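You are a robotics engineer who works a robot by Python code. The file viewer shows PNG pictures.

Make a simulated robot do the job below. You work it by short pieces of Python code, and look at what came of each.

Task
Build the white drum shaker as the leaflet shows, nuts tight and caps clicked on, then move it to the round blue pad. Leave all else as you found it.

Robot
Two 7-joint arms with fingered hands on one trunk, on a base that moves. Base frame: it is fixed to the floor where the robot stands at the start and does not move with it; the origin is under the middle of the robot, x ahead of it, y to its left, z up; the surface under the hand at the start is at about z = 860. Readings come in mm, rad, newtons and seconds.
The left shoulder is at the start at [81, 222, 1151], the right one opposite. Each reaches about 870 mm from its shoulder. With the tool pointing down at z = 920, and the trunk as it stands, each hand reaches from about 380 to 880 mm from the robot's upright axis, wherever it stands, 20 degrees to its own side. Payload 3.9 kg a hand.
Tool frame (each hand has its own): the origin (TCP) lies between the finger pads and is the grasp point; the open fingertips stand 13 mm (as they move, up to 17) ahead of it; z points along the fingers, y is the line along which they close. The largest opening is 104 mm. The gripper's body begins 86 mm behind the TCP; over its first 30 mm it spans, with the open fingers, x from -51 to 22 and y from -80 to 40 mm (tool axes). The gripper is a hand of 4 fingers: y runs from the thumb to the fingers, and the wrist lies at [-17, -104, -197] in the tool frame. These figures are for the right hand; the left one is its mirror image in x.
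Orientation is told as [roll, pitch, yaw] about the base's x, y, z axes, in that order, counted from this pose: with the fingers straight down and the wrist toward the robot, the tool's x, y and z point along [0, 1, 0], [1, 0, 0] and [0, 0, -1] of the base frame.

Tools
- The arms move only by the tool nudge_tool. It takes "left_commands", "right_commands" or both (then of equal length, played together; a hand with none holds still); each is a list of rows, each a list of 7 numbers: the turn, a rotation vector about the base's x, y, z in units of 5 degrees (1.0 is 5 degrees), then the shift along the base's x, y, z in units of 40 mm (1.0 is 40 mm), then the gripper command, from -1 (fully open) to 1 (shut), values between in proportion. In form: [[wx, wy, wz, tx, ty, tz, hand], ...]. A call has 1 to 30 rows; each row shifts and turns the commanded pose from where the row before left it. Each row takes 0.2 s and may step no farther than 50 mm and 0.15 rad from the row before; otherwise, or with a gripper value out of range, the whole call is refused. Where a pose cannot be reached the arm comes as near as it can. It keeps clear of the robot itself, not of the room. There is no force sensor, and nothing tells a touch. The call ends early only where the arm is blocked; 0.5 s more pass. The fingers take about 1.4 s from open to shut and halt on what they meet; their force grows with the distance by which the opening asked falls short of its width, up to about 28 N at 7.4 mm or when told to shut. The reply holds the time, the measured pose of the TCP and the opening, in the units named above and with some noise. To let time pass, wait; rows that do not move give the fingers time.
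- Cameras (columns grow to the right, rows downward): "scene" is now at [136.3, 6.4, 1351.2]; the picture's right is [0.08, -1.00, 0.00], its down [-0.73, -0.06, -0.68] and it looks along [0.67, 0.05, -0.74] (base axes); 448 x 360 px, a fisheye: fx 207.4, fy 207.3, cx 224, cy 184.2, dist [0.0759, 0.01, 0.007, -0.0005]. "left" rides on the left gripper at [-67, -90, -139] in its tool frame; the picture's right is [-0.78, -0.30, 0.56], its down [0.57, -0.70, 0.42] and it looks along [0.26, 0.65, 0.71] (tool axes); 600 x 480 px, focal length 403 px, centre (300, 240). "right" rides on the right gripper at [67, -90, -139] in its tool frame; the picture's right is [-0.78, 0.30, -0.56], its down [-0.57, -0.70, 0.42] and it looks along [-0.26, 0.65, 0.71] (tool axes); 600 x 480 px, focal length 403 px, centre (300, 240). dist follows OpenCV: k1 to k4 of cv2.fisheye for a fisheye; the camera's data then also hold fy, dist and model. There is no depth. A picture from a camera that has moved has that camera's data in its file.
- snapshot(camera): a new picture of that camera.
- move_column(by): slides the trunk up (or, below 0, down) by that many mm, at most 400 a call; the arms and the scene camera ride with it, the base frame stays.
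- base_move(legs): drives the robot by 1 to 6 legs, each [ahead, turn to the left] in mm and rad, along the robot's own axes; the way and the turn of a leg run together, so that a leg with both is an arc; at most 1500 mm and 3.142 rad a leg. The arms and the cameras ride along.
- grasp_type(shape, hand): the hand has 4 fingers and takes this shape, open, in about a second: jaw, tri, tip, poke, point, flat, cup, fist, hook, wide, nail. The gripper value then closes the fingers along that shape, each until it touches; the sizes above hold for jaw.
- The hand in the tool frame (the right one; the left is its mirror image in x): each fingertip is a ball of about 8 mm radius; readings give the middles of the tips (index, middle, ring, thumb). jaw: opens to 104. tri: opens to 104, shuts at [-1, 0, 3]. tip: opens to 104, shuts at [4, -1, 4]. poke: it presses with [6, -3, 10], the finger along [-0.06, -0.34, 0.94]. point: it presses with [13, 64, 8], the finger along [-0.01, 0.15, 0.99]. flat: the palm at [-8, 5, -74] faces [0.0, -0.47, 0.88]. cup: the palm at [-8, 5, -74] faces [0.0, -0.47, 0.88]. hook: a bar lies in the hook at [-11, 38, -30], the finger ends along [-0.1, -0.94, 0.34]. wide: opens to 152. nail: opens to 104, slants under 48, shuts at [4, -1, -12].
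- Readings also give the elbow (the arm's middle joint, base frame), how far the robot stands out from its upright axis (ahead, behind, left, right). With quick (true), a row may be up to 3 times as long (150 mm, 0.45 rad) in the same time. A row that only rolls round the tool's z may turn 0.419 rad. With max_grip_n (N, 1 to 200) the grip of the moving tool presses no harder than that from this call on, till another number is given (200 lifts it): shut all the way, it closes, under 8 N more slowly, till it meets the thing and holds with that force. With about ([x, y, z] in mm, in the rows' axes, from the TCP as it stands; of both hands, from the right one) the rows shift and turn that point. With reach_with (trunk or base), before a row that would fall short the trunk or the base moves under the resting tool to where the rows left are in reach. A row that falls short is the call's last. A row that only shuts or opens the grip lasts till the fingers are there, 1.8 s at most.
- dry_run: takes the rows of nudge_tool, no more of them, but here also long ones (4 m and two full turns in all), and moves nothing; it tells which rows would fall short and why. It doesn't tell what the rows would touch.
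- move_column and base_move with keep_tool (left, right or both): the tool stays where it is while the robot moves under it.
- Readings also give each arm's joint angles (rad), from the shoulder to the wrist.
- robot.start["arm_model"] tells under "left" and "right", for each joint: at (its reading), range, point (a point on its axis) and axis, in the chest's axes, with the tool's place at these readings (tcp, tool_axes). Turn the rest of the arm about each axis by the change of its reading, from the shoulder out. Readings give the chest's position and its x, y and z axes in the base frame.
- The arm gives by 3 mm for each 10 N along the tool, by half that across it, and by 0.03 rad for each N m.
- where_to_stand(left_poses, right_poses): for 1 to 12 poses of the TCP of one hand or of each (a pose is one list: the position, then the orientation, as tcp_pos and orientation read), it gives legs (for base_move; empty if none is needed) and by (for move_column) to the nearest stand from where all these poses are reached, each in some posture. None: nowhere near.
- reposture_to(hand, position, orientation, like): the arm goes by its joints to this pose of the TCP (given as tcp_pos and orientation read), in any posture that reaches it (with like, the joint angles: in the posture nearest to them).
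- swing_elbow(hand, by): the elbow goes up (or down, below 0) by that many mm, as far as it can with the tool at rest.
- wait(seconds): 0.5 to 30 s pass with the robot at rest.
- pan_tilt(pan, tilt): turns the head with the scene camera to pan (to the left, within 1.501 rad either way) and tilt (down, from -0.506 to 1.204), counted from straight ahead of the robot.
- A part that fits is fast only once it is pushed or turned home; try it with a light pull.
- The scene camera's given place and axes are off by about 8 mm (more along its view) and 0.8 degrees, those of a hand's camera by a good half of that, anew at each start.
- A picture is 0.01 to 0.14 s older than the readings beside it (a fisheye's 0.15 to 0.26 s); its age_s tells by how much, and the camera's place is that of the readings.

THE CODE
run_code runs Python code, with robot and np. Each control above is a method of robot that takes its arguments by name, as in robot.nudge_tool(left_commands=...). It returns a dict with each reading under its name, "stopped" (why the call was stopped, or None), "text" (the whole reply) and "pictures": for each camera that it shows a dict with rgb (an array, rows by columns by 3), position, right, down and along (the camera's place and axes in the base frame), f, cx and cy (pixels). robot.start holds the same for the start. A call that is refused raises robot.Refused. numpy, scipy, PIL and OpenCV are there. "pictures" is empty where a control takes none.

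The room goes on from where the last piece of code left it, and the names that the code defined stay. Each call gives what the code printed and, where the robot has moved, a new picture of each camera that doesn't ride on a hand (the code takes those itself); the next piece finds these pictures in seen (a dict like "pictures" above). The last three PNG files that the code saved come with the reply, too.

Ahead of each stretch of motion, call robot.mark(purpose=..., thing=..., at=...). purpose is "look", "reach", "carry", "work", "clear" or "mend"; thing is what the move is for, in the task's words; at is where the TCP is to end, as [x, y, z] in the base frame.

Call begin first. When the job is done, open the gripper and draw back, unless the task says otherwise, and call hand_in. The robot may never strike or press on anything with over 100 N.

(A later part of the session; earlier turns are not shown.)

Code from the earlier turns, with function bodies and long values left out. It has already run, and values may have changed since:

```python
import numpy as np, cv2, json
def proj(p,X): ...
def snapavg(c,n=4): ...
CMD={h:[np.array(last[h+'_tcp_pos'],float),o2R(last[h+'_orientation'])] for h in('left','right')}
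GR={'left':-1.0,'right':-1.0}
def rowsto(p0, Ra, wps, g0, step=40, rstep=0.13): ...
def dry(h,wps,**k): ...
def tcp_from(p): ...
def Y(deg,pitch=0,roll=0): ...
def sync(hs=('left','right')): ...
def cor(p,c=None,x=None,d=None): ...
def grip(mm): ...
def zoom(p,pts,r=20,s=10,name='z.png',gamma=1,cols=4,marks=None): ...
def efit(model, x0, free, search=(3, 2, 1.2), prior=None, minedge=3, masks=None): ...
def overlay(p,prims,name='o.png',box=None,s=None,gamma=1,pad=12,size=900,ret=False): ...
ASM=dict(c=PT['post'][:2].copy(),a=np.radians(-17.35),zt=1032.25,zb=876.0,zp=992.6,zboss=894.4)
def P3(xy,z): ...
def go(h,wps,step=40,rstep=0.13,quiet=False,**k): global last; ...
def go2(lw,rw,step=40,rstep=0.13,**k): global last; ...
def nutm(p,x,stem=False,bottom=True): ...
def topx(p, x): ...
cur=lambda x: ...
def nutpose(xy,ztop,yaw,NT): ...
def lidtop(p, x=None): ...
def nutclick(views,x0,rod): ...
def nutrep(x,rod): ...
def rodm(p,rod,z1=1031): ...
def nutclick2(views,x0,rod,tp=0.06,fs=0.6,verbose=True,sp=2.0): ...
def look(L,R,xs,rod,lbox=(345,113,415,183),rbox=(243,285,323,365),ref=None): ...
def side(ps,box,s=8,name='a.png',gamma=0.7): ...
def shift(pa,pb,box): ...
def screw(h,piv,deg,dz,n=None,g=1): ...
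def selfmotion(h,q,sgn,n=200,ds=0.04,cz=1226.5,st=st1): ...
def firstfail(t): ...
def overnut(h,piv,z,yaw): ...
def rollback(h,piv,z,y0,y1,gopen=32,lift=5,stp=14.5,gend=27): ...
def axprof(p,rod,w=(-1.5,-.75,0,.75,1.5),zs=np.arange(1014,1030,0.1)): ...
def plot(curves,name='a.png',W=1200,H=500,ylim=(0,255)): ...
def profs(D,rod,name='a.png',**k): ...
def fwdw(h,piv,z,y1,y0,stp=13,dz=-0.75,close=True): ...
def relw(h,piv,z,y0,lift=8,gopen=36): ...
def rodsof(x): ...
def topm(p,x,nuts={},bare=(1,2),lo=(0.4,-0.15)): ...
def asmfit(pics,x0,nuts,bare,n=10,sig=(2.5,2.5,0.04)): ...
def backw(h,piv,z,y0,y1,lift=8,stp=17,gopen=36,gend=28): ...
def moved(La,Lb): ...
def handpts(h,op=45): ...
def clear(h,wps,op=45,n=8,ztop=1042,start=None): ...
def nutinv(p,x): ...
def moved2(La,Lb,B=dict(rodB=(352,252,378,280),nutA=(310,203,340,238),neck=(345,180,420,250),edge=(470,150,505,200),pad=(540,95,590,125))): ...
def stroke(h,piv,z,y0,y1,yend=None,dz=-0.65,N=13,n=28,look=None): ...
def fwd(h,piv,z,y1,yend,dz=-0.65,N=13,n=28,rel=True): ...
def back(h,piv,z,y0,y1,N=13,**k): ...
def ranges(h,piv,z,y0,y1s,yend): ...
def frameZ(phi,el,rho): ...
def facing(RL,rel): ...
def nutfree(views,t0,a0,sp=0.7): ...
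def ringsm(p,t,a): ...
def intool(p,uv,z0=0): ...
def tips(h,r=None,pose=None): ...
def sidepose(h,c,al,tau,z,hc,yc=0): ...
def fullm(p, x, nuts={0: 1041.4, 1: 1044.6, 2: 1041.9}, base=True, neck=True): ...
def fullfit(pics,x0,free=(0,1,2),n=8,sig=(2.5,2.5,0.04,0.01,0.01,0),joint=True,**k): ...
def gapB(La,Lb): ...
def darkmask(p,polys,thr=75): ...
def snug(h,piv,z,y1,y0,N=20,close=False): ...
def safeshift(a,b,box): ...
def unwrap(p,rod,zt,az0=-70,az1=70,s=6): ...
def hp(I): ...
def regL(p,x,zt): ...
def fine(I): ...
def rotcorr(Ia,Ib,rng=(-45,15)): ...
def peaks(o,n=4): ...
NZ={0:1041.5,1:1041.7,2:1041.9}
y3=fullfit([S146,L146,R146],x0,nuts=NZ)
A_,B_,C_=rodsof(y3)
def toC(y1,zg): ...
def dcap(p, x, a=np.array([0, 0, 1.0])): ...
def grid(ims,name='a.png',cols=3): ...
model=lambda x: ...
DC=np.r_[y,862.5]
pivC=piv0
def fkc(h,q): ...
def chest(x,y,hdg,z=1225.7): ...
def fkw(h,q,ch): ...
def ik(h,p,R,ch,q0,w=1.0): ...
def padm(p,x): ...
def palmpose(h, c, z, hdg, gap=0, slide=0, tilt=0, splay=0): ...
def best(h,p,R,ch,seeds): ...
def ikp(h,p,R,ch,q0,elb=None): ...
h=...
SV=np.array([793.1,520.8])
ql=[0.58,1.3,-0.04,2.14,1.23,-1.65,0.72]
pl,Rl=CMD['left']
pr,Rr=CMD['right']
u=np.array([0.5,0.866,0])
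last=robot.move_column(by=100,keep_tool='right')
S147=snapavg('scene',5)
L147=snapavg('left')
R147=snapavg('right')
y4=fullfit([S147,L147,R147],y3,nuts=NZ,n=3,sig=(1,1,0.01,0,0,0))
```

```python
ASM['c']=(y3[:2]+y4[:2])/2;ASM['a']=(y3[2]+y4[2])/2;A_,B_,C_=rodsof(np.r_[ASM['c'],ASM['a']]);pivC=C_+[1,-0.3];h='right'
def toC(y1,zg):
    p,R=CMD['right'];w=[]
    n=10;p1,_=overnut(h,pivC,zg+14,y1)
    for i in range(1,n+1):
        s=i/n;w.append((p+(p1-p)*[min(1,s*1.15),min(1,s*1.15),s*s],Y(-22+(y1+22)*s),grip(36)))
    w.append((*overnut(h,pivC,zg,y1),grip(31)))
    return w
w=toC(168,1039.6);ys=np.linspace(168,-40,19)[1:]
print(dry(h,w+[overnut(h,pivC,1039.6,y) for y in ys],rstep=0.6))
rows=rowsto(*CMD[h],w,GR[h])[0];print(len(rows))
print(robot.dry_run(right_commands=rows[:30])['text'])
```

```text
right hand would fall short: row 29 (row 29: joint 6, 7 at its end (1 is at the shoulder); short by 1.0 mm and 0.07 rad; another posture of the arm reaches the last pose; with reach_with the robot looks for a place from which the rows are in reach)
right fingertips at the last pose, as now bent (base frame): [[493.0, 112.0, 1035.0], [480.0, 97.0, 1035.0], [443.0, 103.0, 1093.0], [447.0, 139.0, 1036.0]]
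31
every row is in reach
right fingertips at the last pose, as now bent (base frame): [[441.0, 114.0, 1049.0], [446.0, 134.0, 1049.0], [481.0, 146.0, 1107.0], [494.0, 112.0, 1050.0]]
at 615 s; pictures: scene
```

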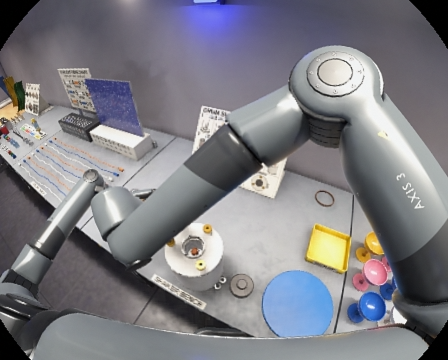

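```python
def toC(y1,zg):
    p,R=CMD['right'];w=[]
    n=23;p1,_=overnut(h,pivC,zg+14,y1)
    for i in range(1,n+1):
        s=i/n;w.append((p+(p1-p)*[min(1,s*1.15),min(1,s*1.15),s*s],Y(-22.4+(y1+22.4)*s),grip(36)))
    w.append((*overnut(h,pivC,zg+7,y1),grip(33)));w.append((*overnut(h,pivC,zg,y1),grip(31)))
    return w
robot.mark(purpose='reach',thing='third thumb nut',at=P3(C_,1039.6).tolist())
r=go(h,toC(165,1039.6),rstep=0.149,max_grip_n=13)
print(r['right_fingertips'],r['right_joint angles'])
L148=snapavg('left');R148=snapavg('right')
def nutview(L,P,name,r=45,s=9,gamma=0.8):
    uv=proj(cor(L),np.array([P]))[0];zoom(L,[uv],r=r,s=s,name=name,gamma=gamma)
nutview(L148,P3(C_,1035),'a.png');nutview(R148,P3(C_,1035),'b.png',r=90,s=5)
```

```text
right pos [ 466.8  119.3 1039.4] ori [-0.004, 0.001, 2.886] open 31.4 err [-1.13  0.7  -0.2 ] rerr 0.007
[[8.4, 23.9, 3.8], [-11.3, 23.6, 3.6], [-30.7, -6.2, -54.0], [-1.1, -24.2, 2.5]] [2.066, 0.417, -2.255, 1.81, -0.077, 0.829, 0.904]
a.png [(498, 340)] tile 810
b.png [(209, 233)] tile 900
at 620 s; pictures: scene, a.png, b.png
```

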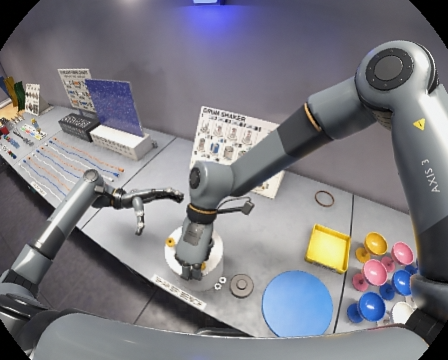

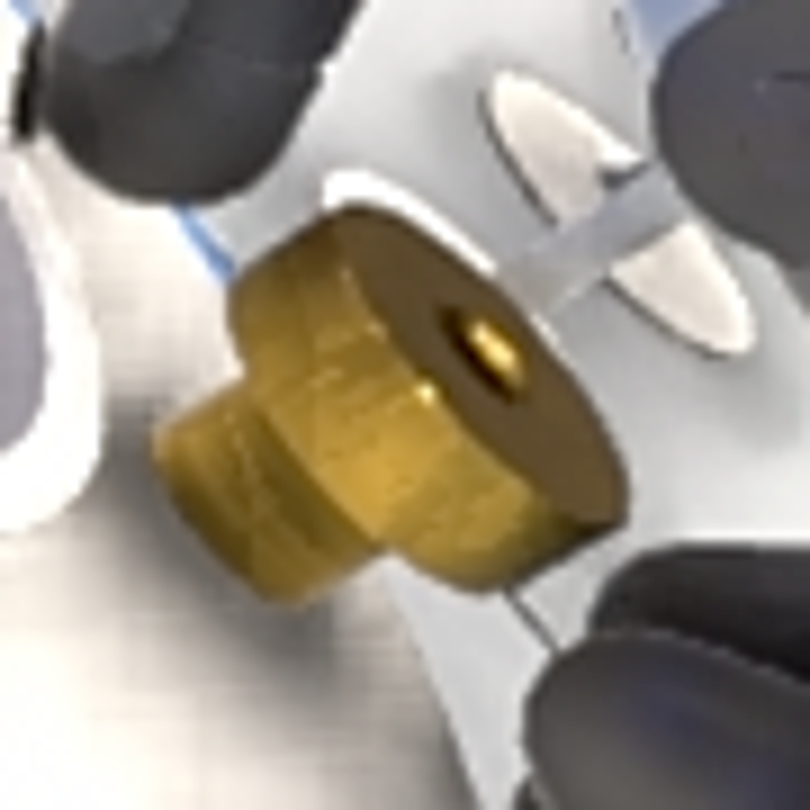

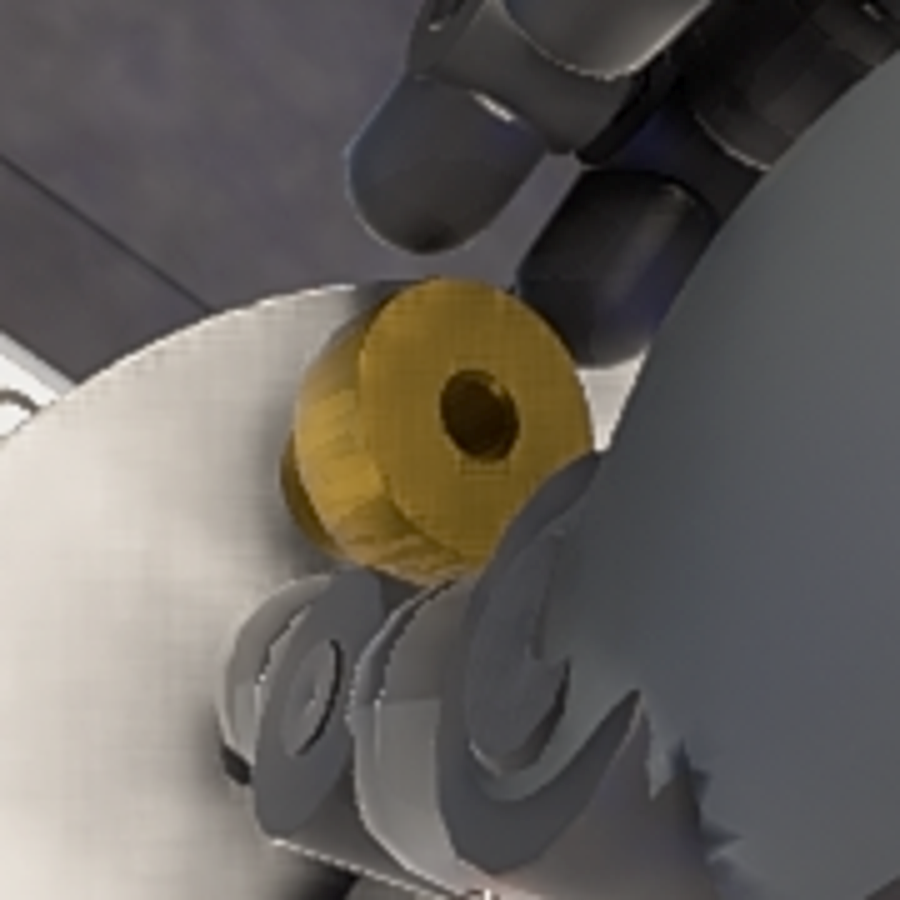

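```python
w=fwdw(h,pivC,1039.6,165,-45,stp=7.6,dz=0,close=False);print(len(w))
print(dry(h,w,rstep=0.42))
print(intool(h,P3(C_,1041.9)) if False else '')
t,Q=tcp_from(R148);print(t,Q.T@(P3(C_,1041.9)-t))
x=efit(lambda x:nutm(R148,x)+nutm(L148,x,stem=6),np.r_[C_,1041.9,0,0],[0,1,2],search=(3,2,1.2));print(x,Q.T@(x[:3]-t))
```

```text
28
right hand would fall short: row 28 (row 28: joint 6, 7 at its end (1 is at the shoulder); short by 1.0 mm and 0.122 rad; another posture of the arm reaches the last pose; with reach_with the robot looks for a place from which the rows are in reach)
right fingertips at the last pose, as now bent (base frame): [[492.0, 111.0, 1035.0], [478.0, 97.0, 1035.0], [442.0, 105.0, 1093.0], [451.0, 138.0, 1036.0]]

[ 467.06  118.   1039.64] [-2.65  0.73 -2.25]
  fit n 187 inl 124 med 0.37
[ 466.51  119.36 1040.88    0.      0.  ] [-1.19  0.87 -1.24]
at 620 s; pictures: scene
```

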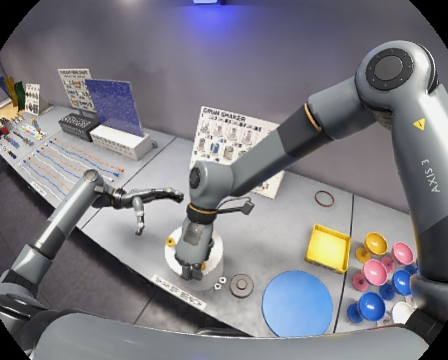

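```python
robot.mark(purpose='work',thing='third thumb nut',at=P3(C_,1039.6).tolist())
r=snug(h,pivC,1039.6,165,65,N=18,close=True)
L149=snapavg('left');R149=snapavg('right')
nutview(L149,P3(C_,1035),'a.png');nutview(R149,P3(C_,1035),'b.png',r=90,s=5)
```

```text
right pos [ 466.   119.4 1037.8] ori [0.003, 0.003, 1.137] open 15.9 err [-0.21 -1.44 -1.8 ] rerr 0.005
   yaw 65 [[8.2, 15.1, 3.4], [-10.5, 13.9, 3.6], [1.1, -17.1, 3.3]]
a.png [(498, 340)] tile 810
b.png [(204, 227)] tile 900
at 625 s; pictures: scene, a.png, b.png
```

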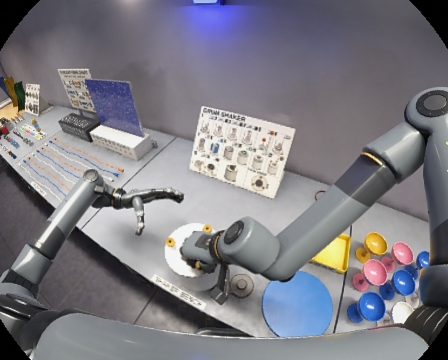

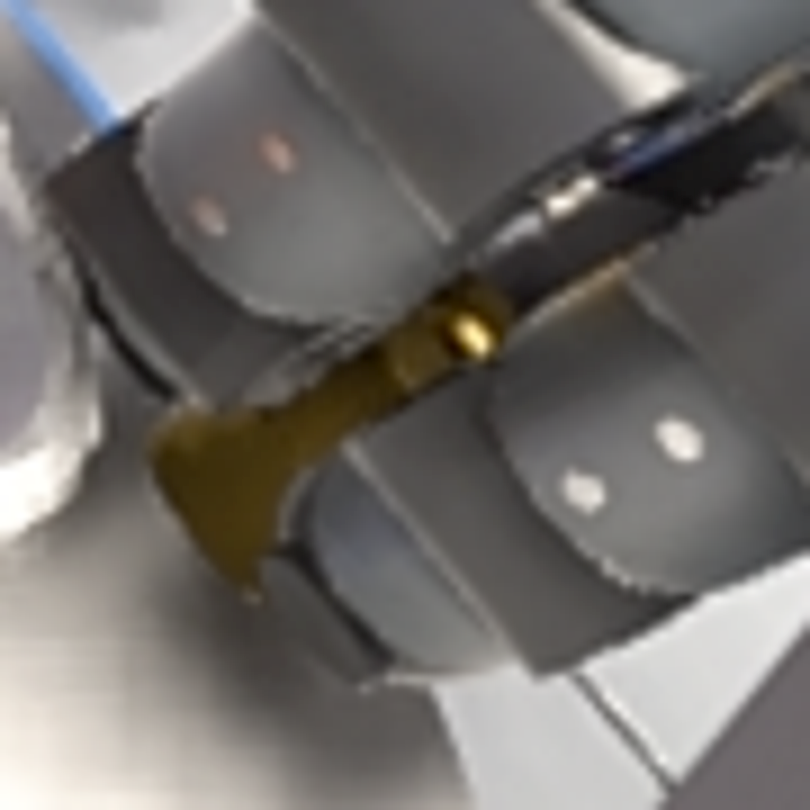

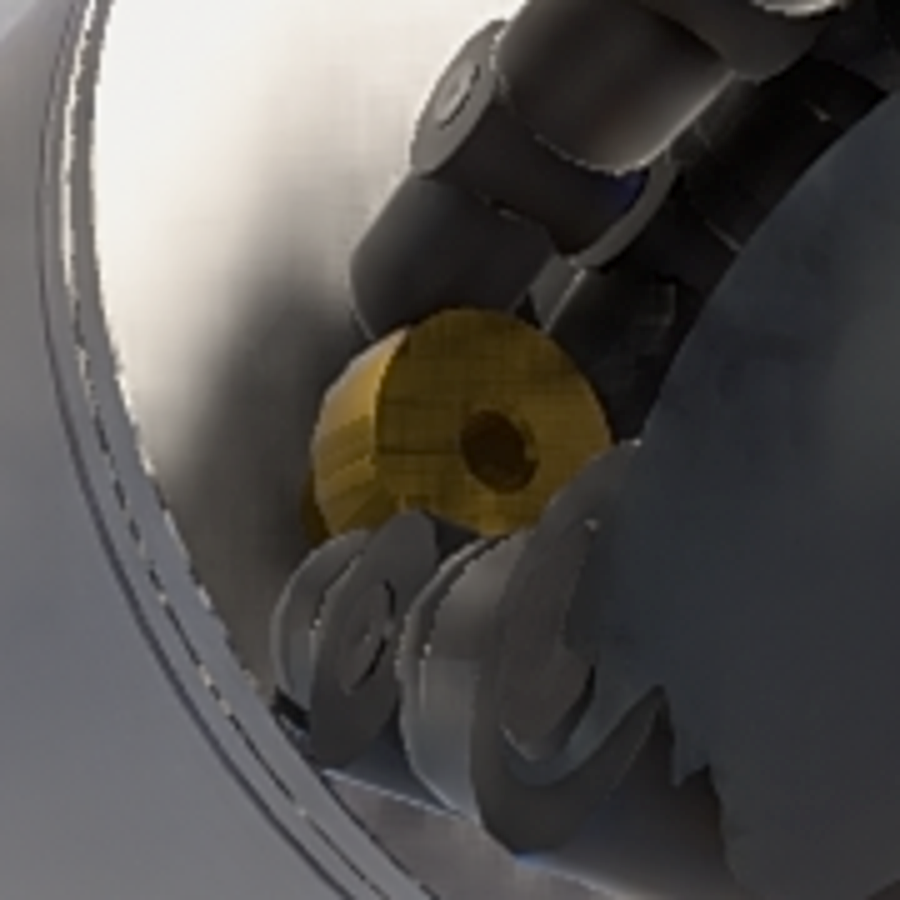

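```python
r=snug(h,pivC,1039.6,65,35,N=18)
R150=snapavg('right');L150=snapavg('left')
side([R148,R149,R150],(255,275,345,365),s=6,name='a.png',gamma=0.6)
```

```text
right pos [ 465.8  120.1 1037.8] ori [0.003, 0.002, 0.614] open 15.9 err [-0.85 -1.58 -1.8 ] rerr 0.005
   yaw 35 [[8.2, 15.1, 3.4], [-10.5, 13.9, 3.6], [1.1, -17.1, 3.3]]
at 626 s; pictures: scene, a.png
```

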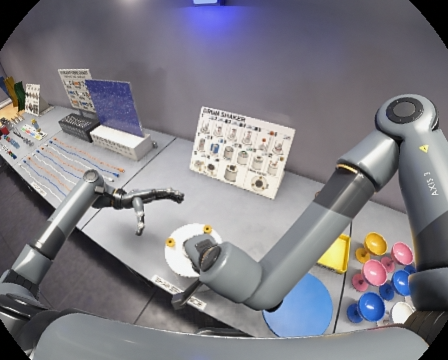

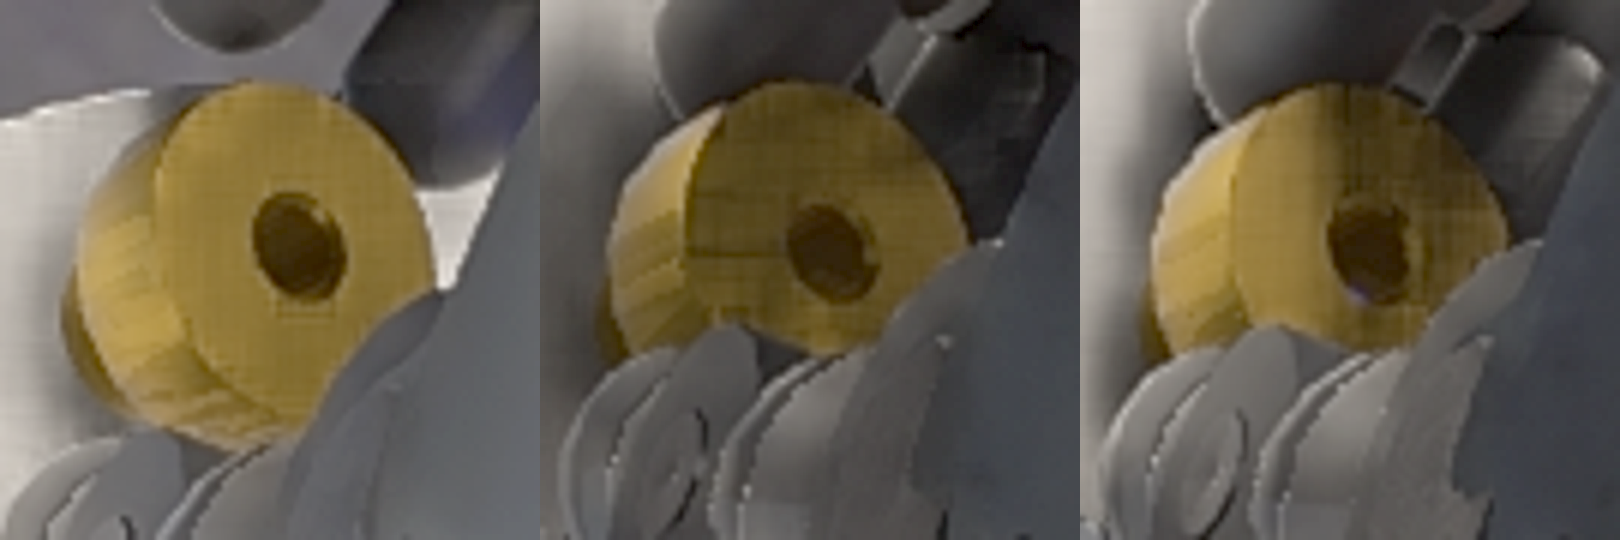

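```python
r=snug(h,pivC,1039.6,35,0,N=18)
R151=snapavg('right');L151=snapavg('left')
side([R149,R150,R151],(255,275,345,365),s=6,name='a.png',gamma=0.6)
```

```text
right pos [ 467.3  120.6 1038.6] ori [0.004, -0.001, 0.002] open 15.6 err [-0.31 -1.64 -1.  ] rerr 0.005
   yaw 0 [[8.2, 15.1, 3.4], [-10.8, 13.9, 3.0], [1.1, -17.1, 3.3]]
at 629 s; pictures: scene, a.png
```

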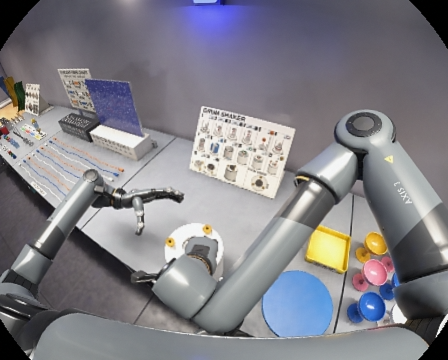

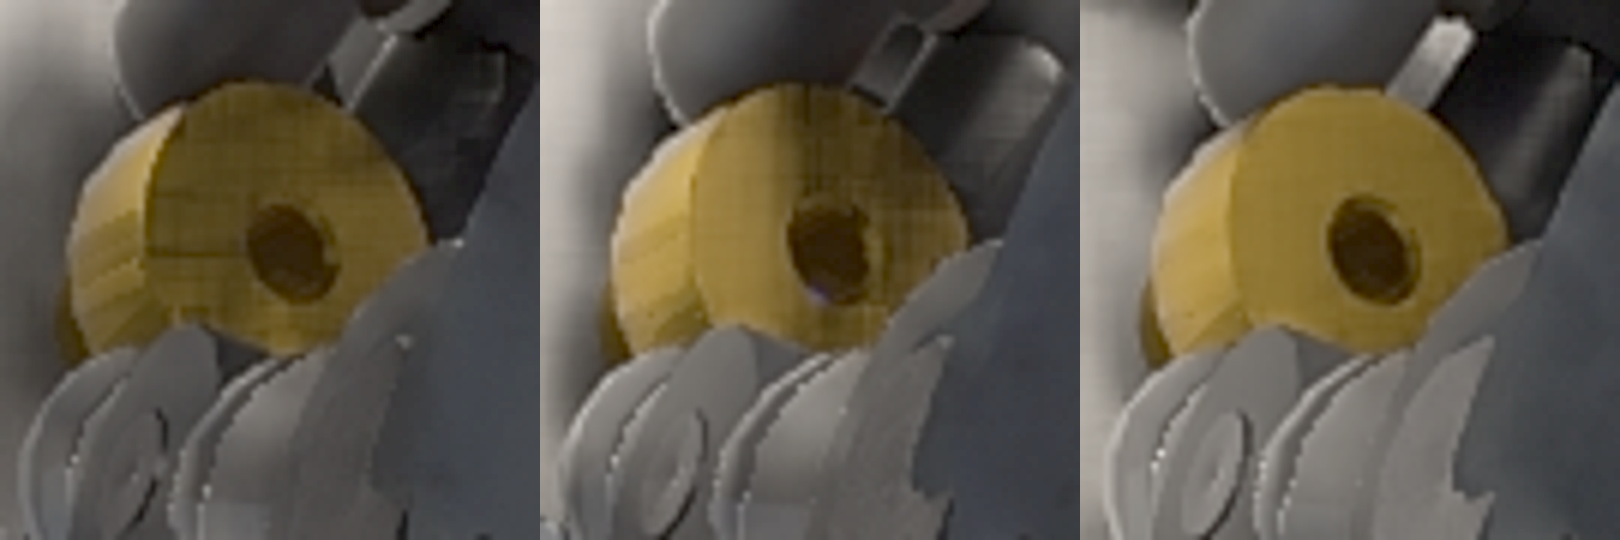

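```python
print(firstfail(dry(h,fwdw(h,pivC,1039.6,0,-34,stp=7.6,dz=0,close=False),rstep=0.42)))
r=snug(h,pivC,1039.6,0,-34,N=18)
R152=snapavg('right');L152=snapavg('left')
side([R150,R151,R152],(255,275,345,365),s=6,name='a.png',gamma=0.6);nutview(L152,P3(C_,1035),'b.png')
```

```text
None
right pos [ 466.5  121.4 1039.4] ori [0.001, 0.003, -0.589] open 15.7 err [-2.19 -0.75 -0.2 ] rerr 0.005
   yaw -34 [[8.2, 15.1, 3.4], [-10.8, 13.9, 3.0], [1.1, -17.1, 3.3]]
b.png [(498, 341)] tile 810
at 633 s; pictures: scene, a.png, b.png
```

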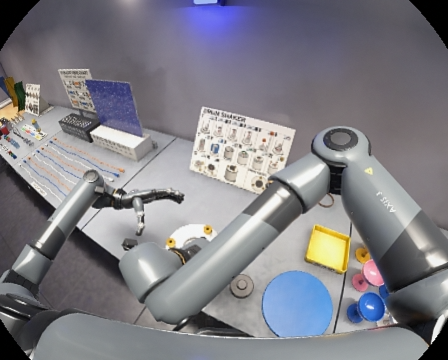

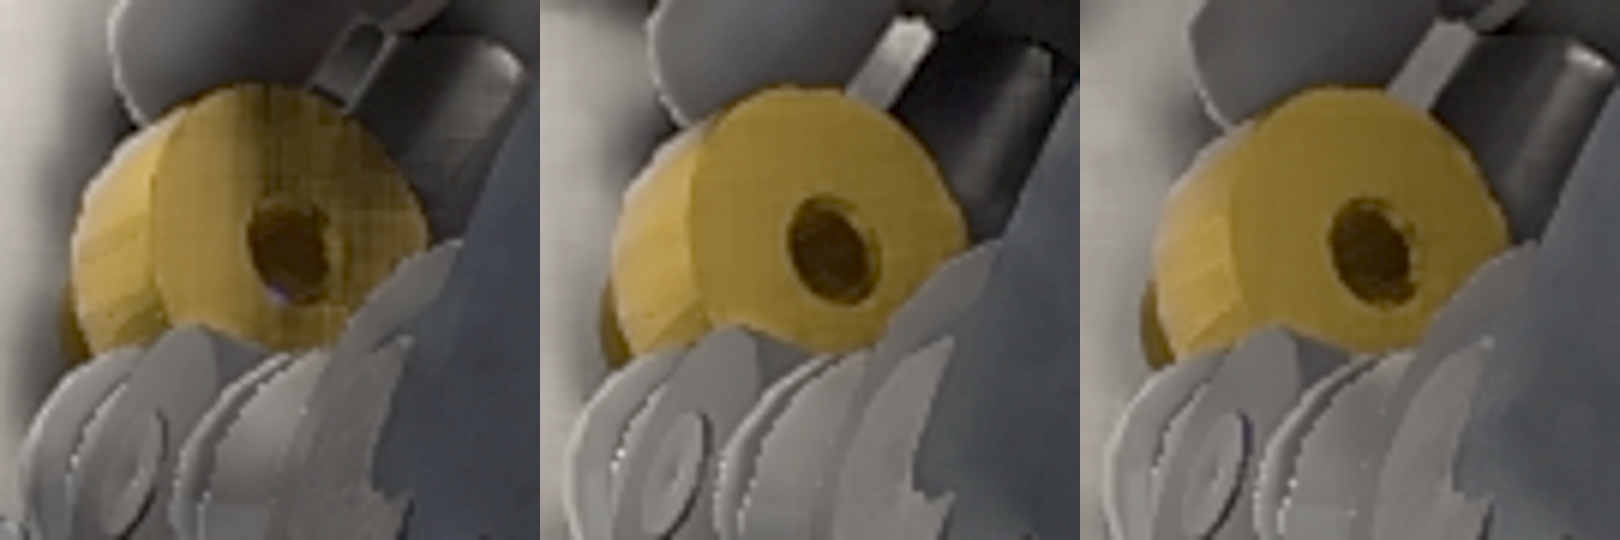

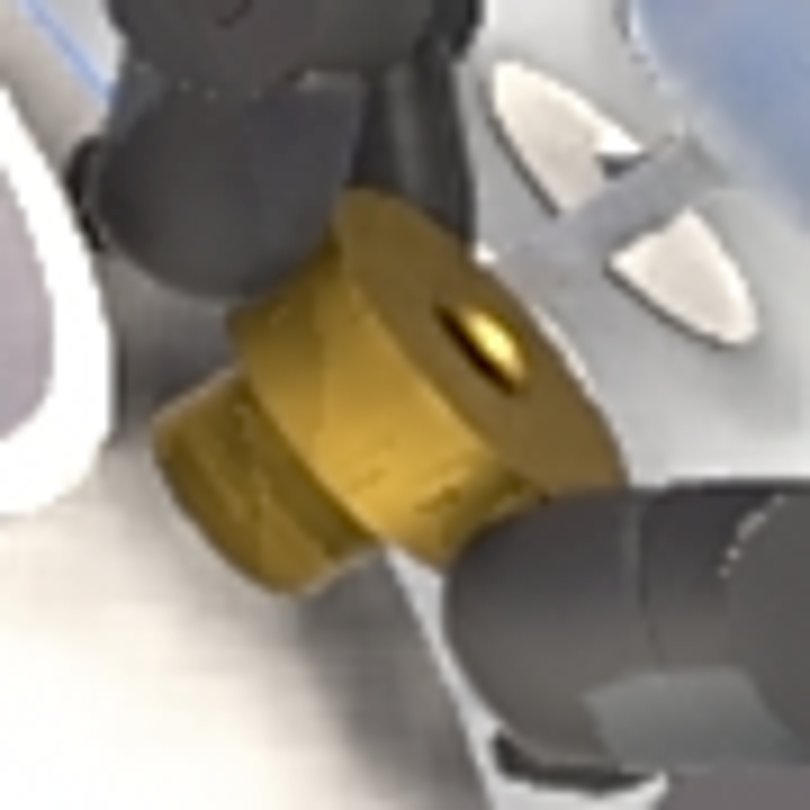

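```python
w=[(*overnut(h,pivC,1039.6,-34),grip(33))]+backw(h,pivC,1039.6,-34,170,lift=11,gend=31)
w=w[:1]+[(*overnut(h,pivC,1050.6,-34),grip(36))]+w[1:]
print(dry(h,w+fwdw(h,pivC,1039.6,170,20,stp=14,dz=0,close=False),rstep=0.42))
```

```text
every row is in reach
right fingertips at the last pose, as now bent (base frame): [[478.0, 134.0, 1035.0], [485.0, 116.0, 1036.0], [473.0, 92.0, 1103.0], [450.0, 117.0, 1036.0]]
at 633 s; pictures: scene
```

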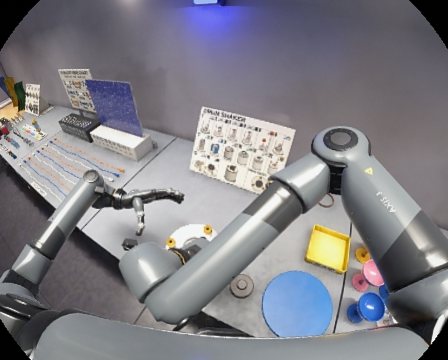

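```python
r=go(h,w,rstep=0.41,max_grip_n=18)
print(r['right_fingertips'],r['right_joint angles'])
L153=snapavg('left');R153=snapavg('right');t,Q=tcp_from(R153)
x=efit(lambda x:nutm(R153,x)+nutm(L153,x,stem=6),np.r_[C_,1041.5,0,0],[0,1,2],search=(3,2,1.2));print(x,t,Q.T@(x[:3]-t))
side([L148,L153],(500,340,590,430),s=9,name='a.png',gamma=0.8);side([R148,R153],(255,275,345,365),s=8,name='b.png',gamma=0.6)
```

```text
right pos [ 468.1  117.6 1039. ] ori [0.003, 0.003, 2.974] open 30.8 err [ 0.01 -1.   -0.6 ] rerr 0.008
[[9.0, 20.3, 3.6], [-10.8, 21.9, 2.2], [-30.7, -7.3, -54.5], [-0.3, -19.3, 2.0]] [1.237, 0.531, -1.264, 1.979, 1.932, -1.389, -1.265]
  fit n 203 inl 128 med 0.37
[ 466.59  119.4  1040.31    0.      0.  ] [ 468.27  117.22 1040.17] [-1.87  2.03 -0.15]
at 638 s; pictures: scene, a.png, b.png
```

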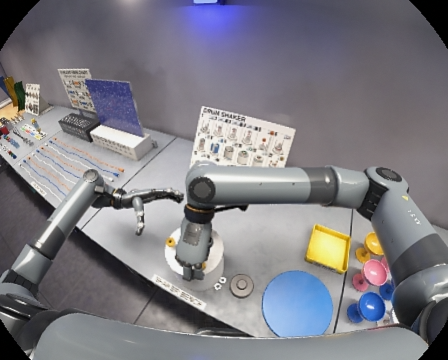

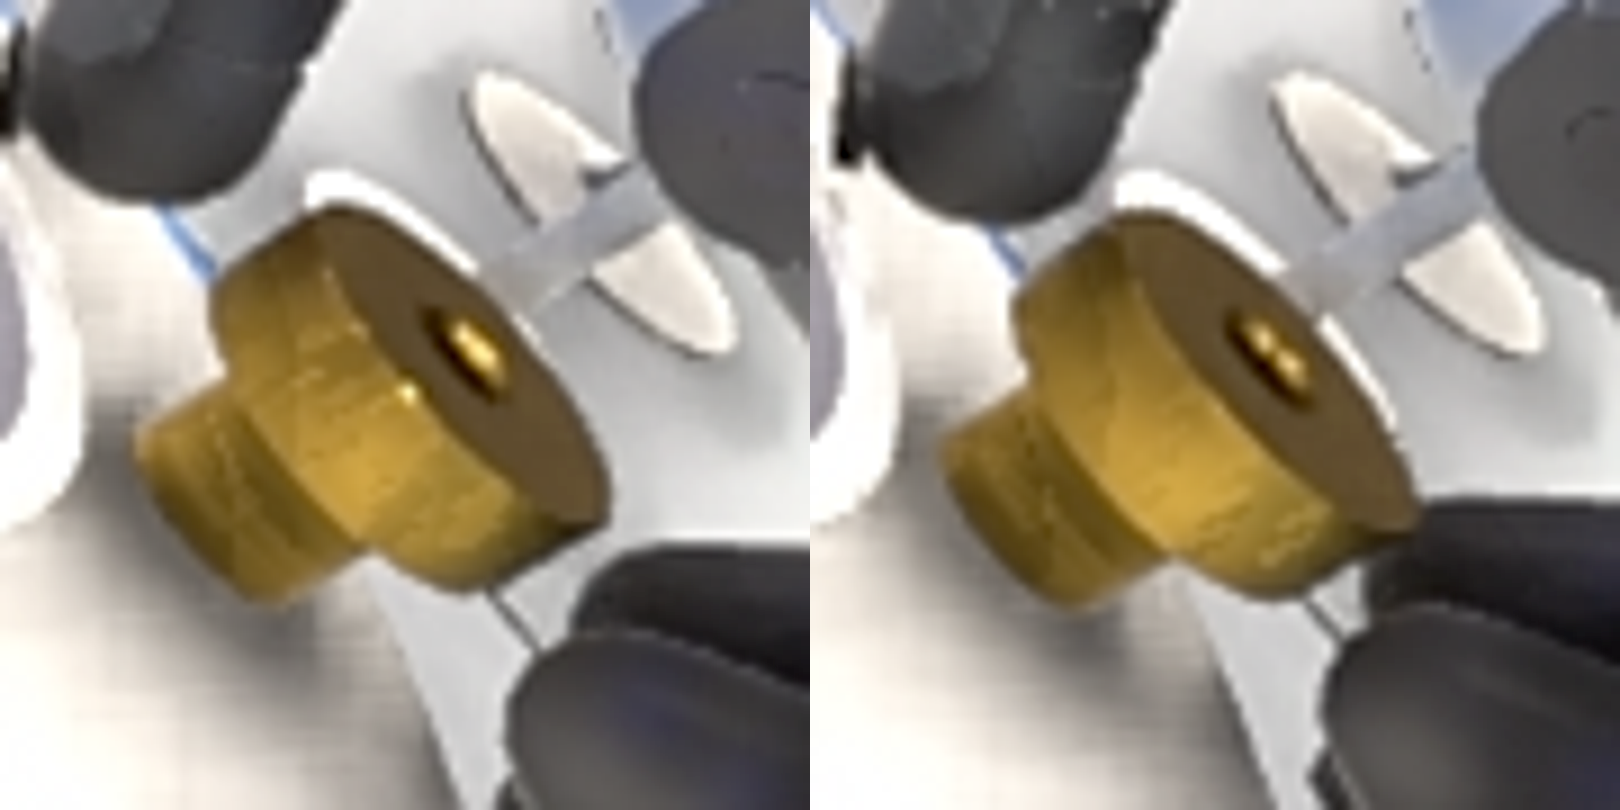

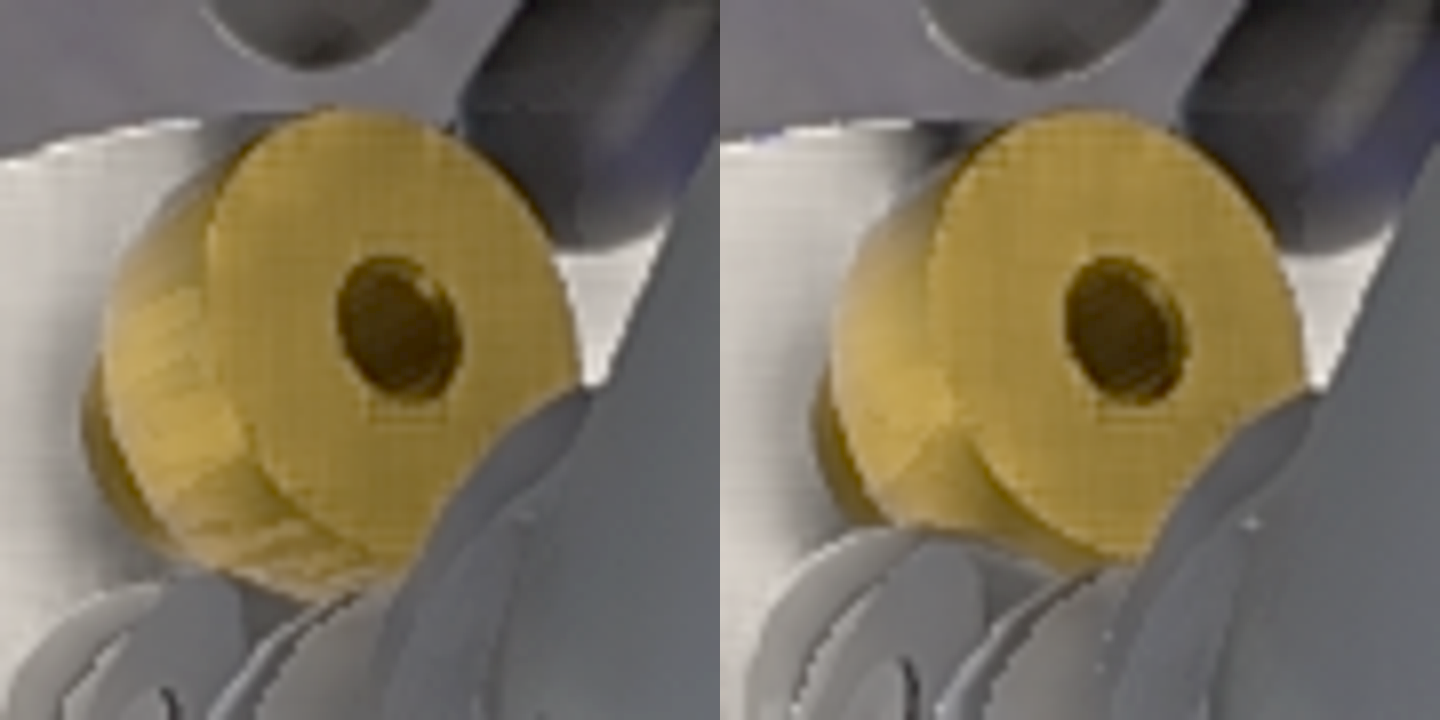

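```python
pivC=pivC+[-0.7,0.2]
r=snug(h,pivC,1039.6,170,135,N=18,close=True)
R154=snapavg('right');L154=snapavg('left')
side([R153,R154],(255,275,345,365),s=8,name='a.png',gamma=0.6);side([L153,L154],(500,340,590,430),s=9,name='b.png',gamma=0.8)
```

```text
right pos [ 465.7  118.6 1038.5] ori [0.004, -0.002, 2.358] open 16.0 err [-0.62 -0.48 -1.1 ] rerr 0.005
   yaw 135 [[7.6, 13.9, 3.3], [-10.6, 15.8, 3.2], [-0.7, -18.2, 2.0]]
at 640 s; pictures: scene, a.png, b.png
```

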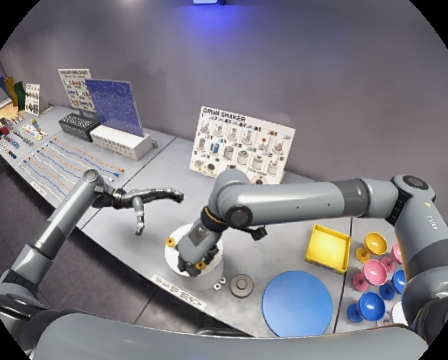

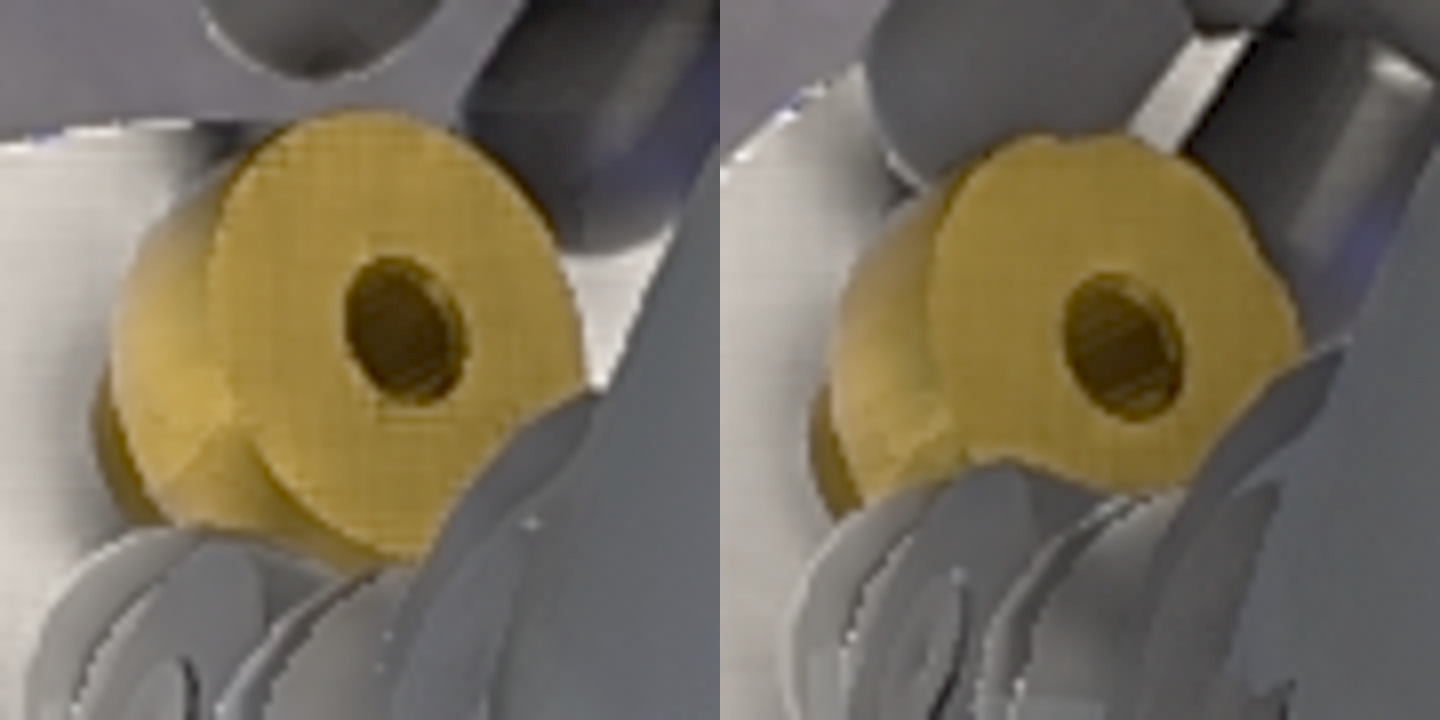

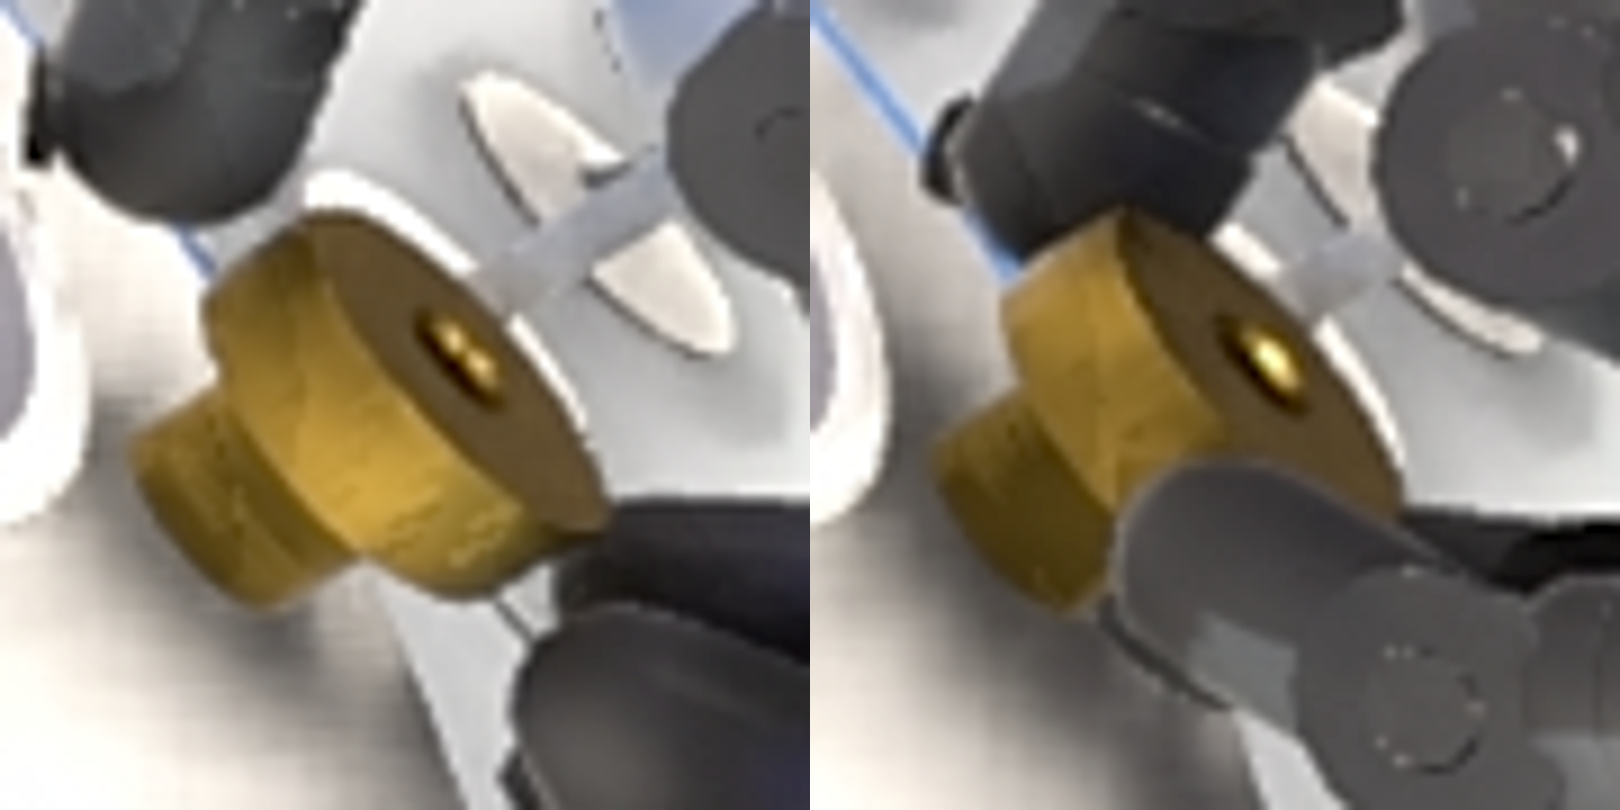

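```python
r=snug(h,pivC,1039.6,135,110,N=18)
R155=snapavg('right');L155=snapavg('left')
side([R154,R155],(255,275,345,365),s=8,name='a.png',gamma=0.6)
```

```text
right pos [ 464.   117.8 1038.8] ori [0.004, -0.005, 1.926] open 16.3 err [-1.76 -1.85 -0.8 ] rerr 0.009
   yaw 110 [[8.4, 13.0, 3.1], [-10.9, 17.1, 4.0], [-0.9, -16.7, 2.0]]
at 642 s; pictures: scene, a.png
```

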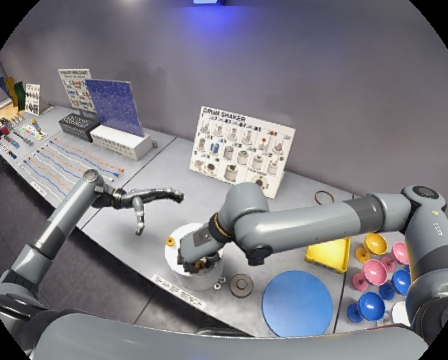

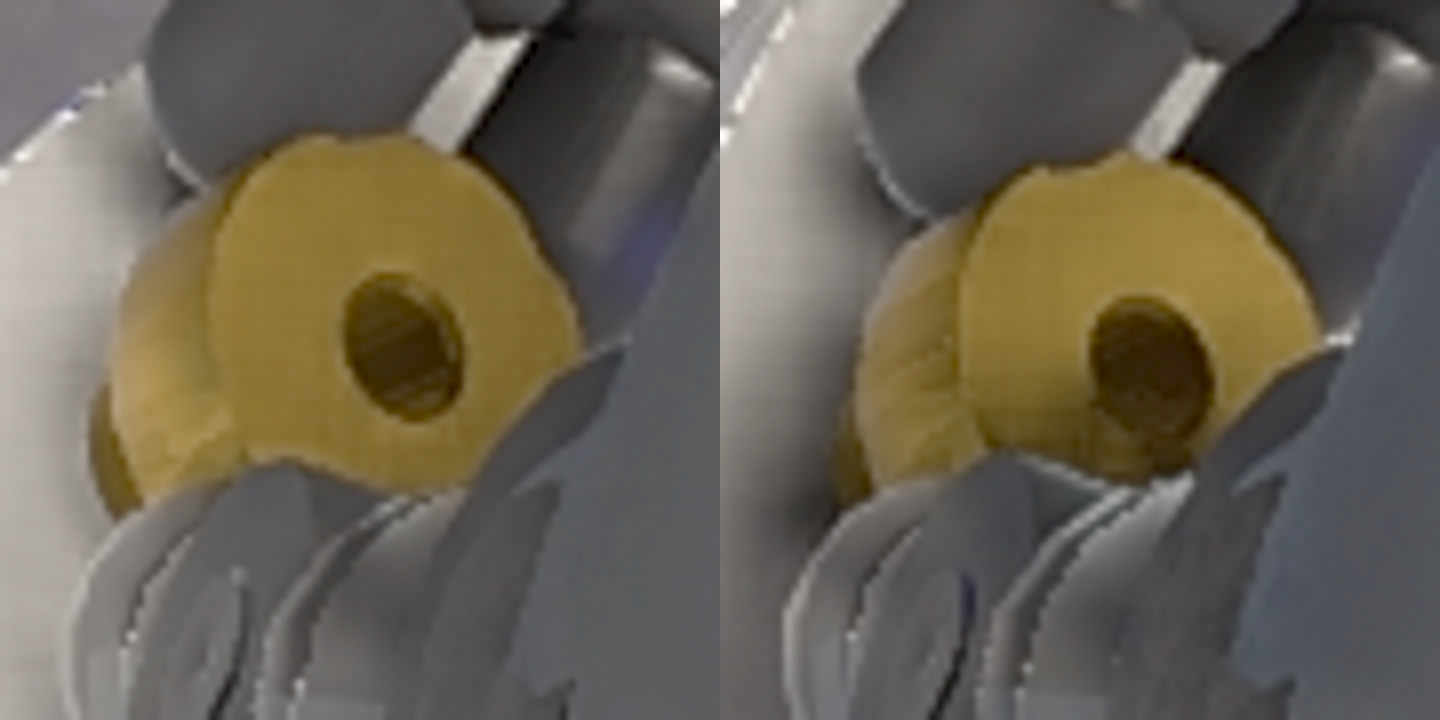

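```python
r=snug(h,pivC,1039.6,110,95,N=20)
R156=snapavg('right',6);L156=snapavg('left',6)
side([R155,R156],(255,275,345,365),s=8,name='a.png',gamma=0.6);side([L155,L156],(500,340,590,430),s=9,name='b.png',gamma=0.7)
```

```text
right pos [ 463.6  118.9 1040.2] ori [0.004, -0.004, 1.668] open 15.5 err [-1.96 -1.18  0.6 ] rerr 0.011
   yaw 95 [[7.9, 12.3, 2.8], [-10.9, 17.1, 4.0], [-0.9, -16.7, 2.0]]
at 642 s; pictures: scene, a.png, b.png
```

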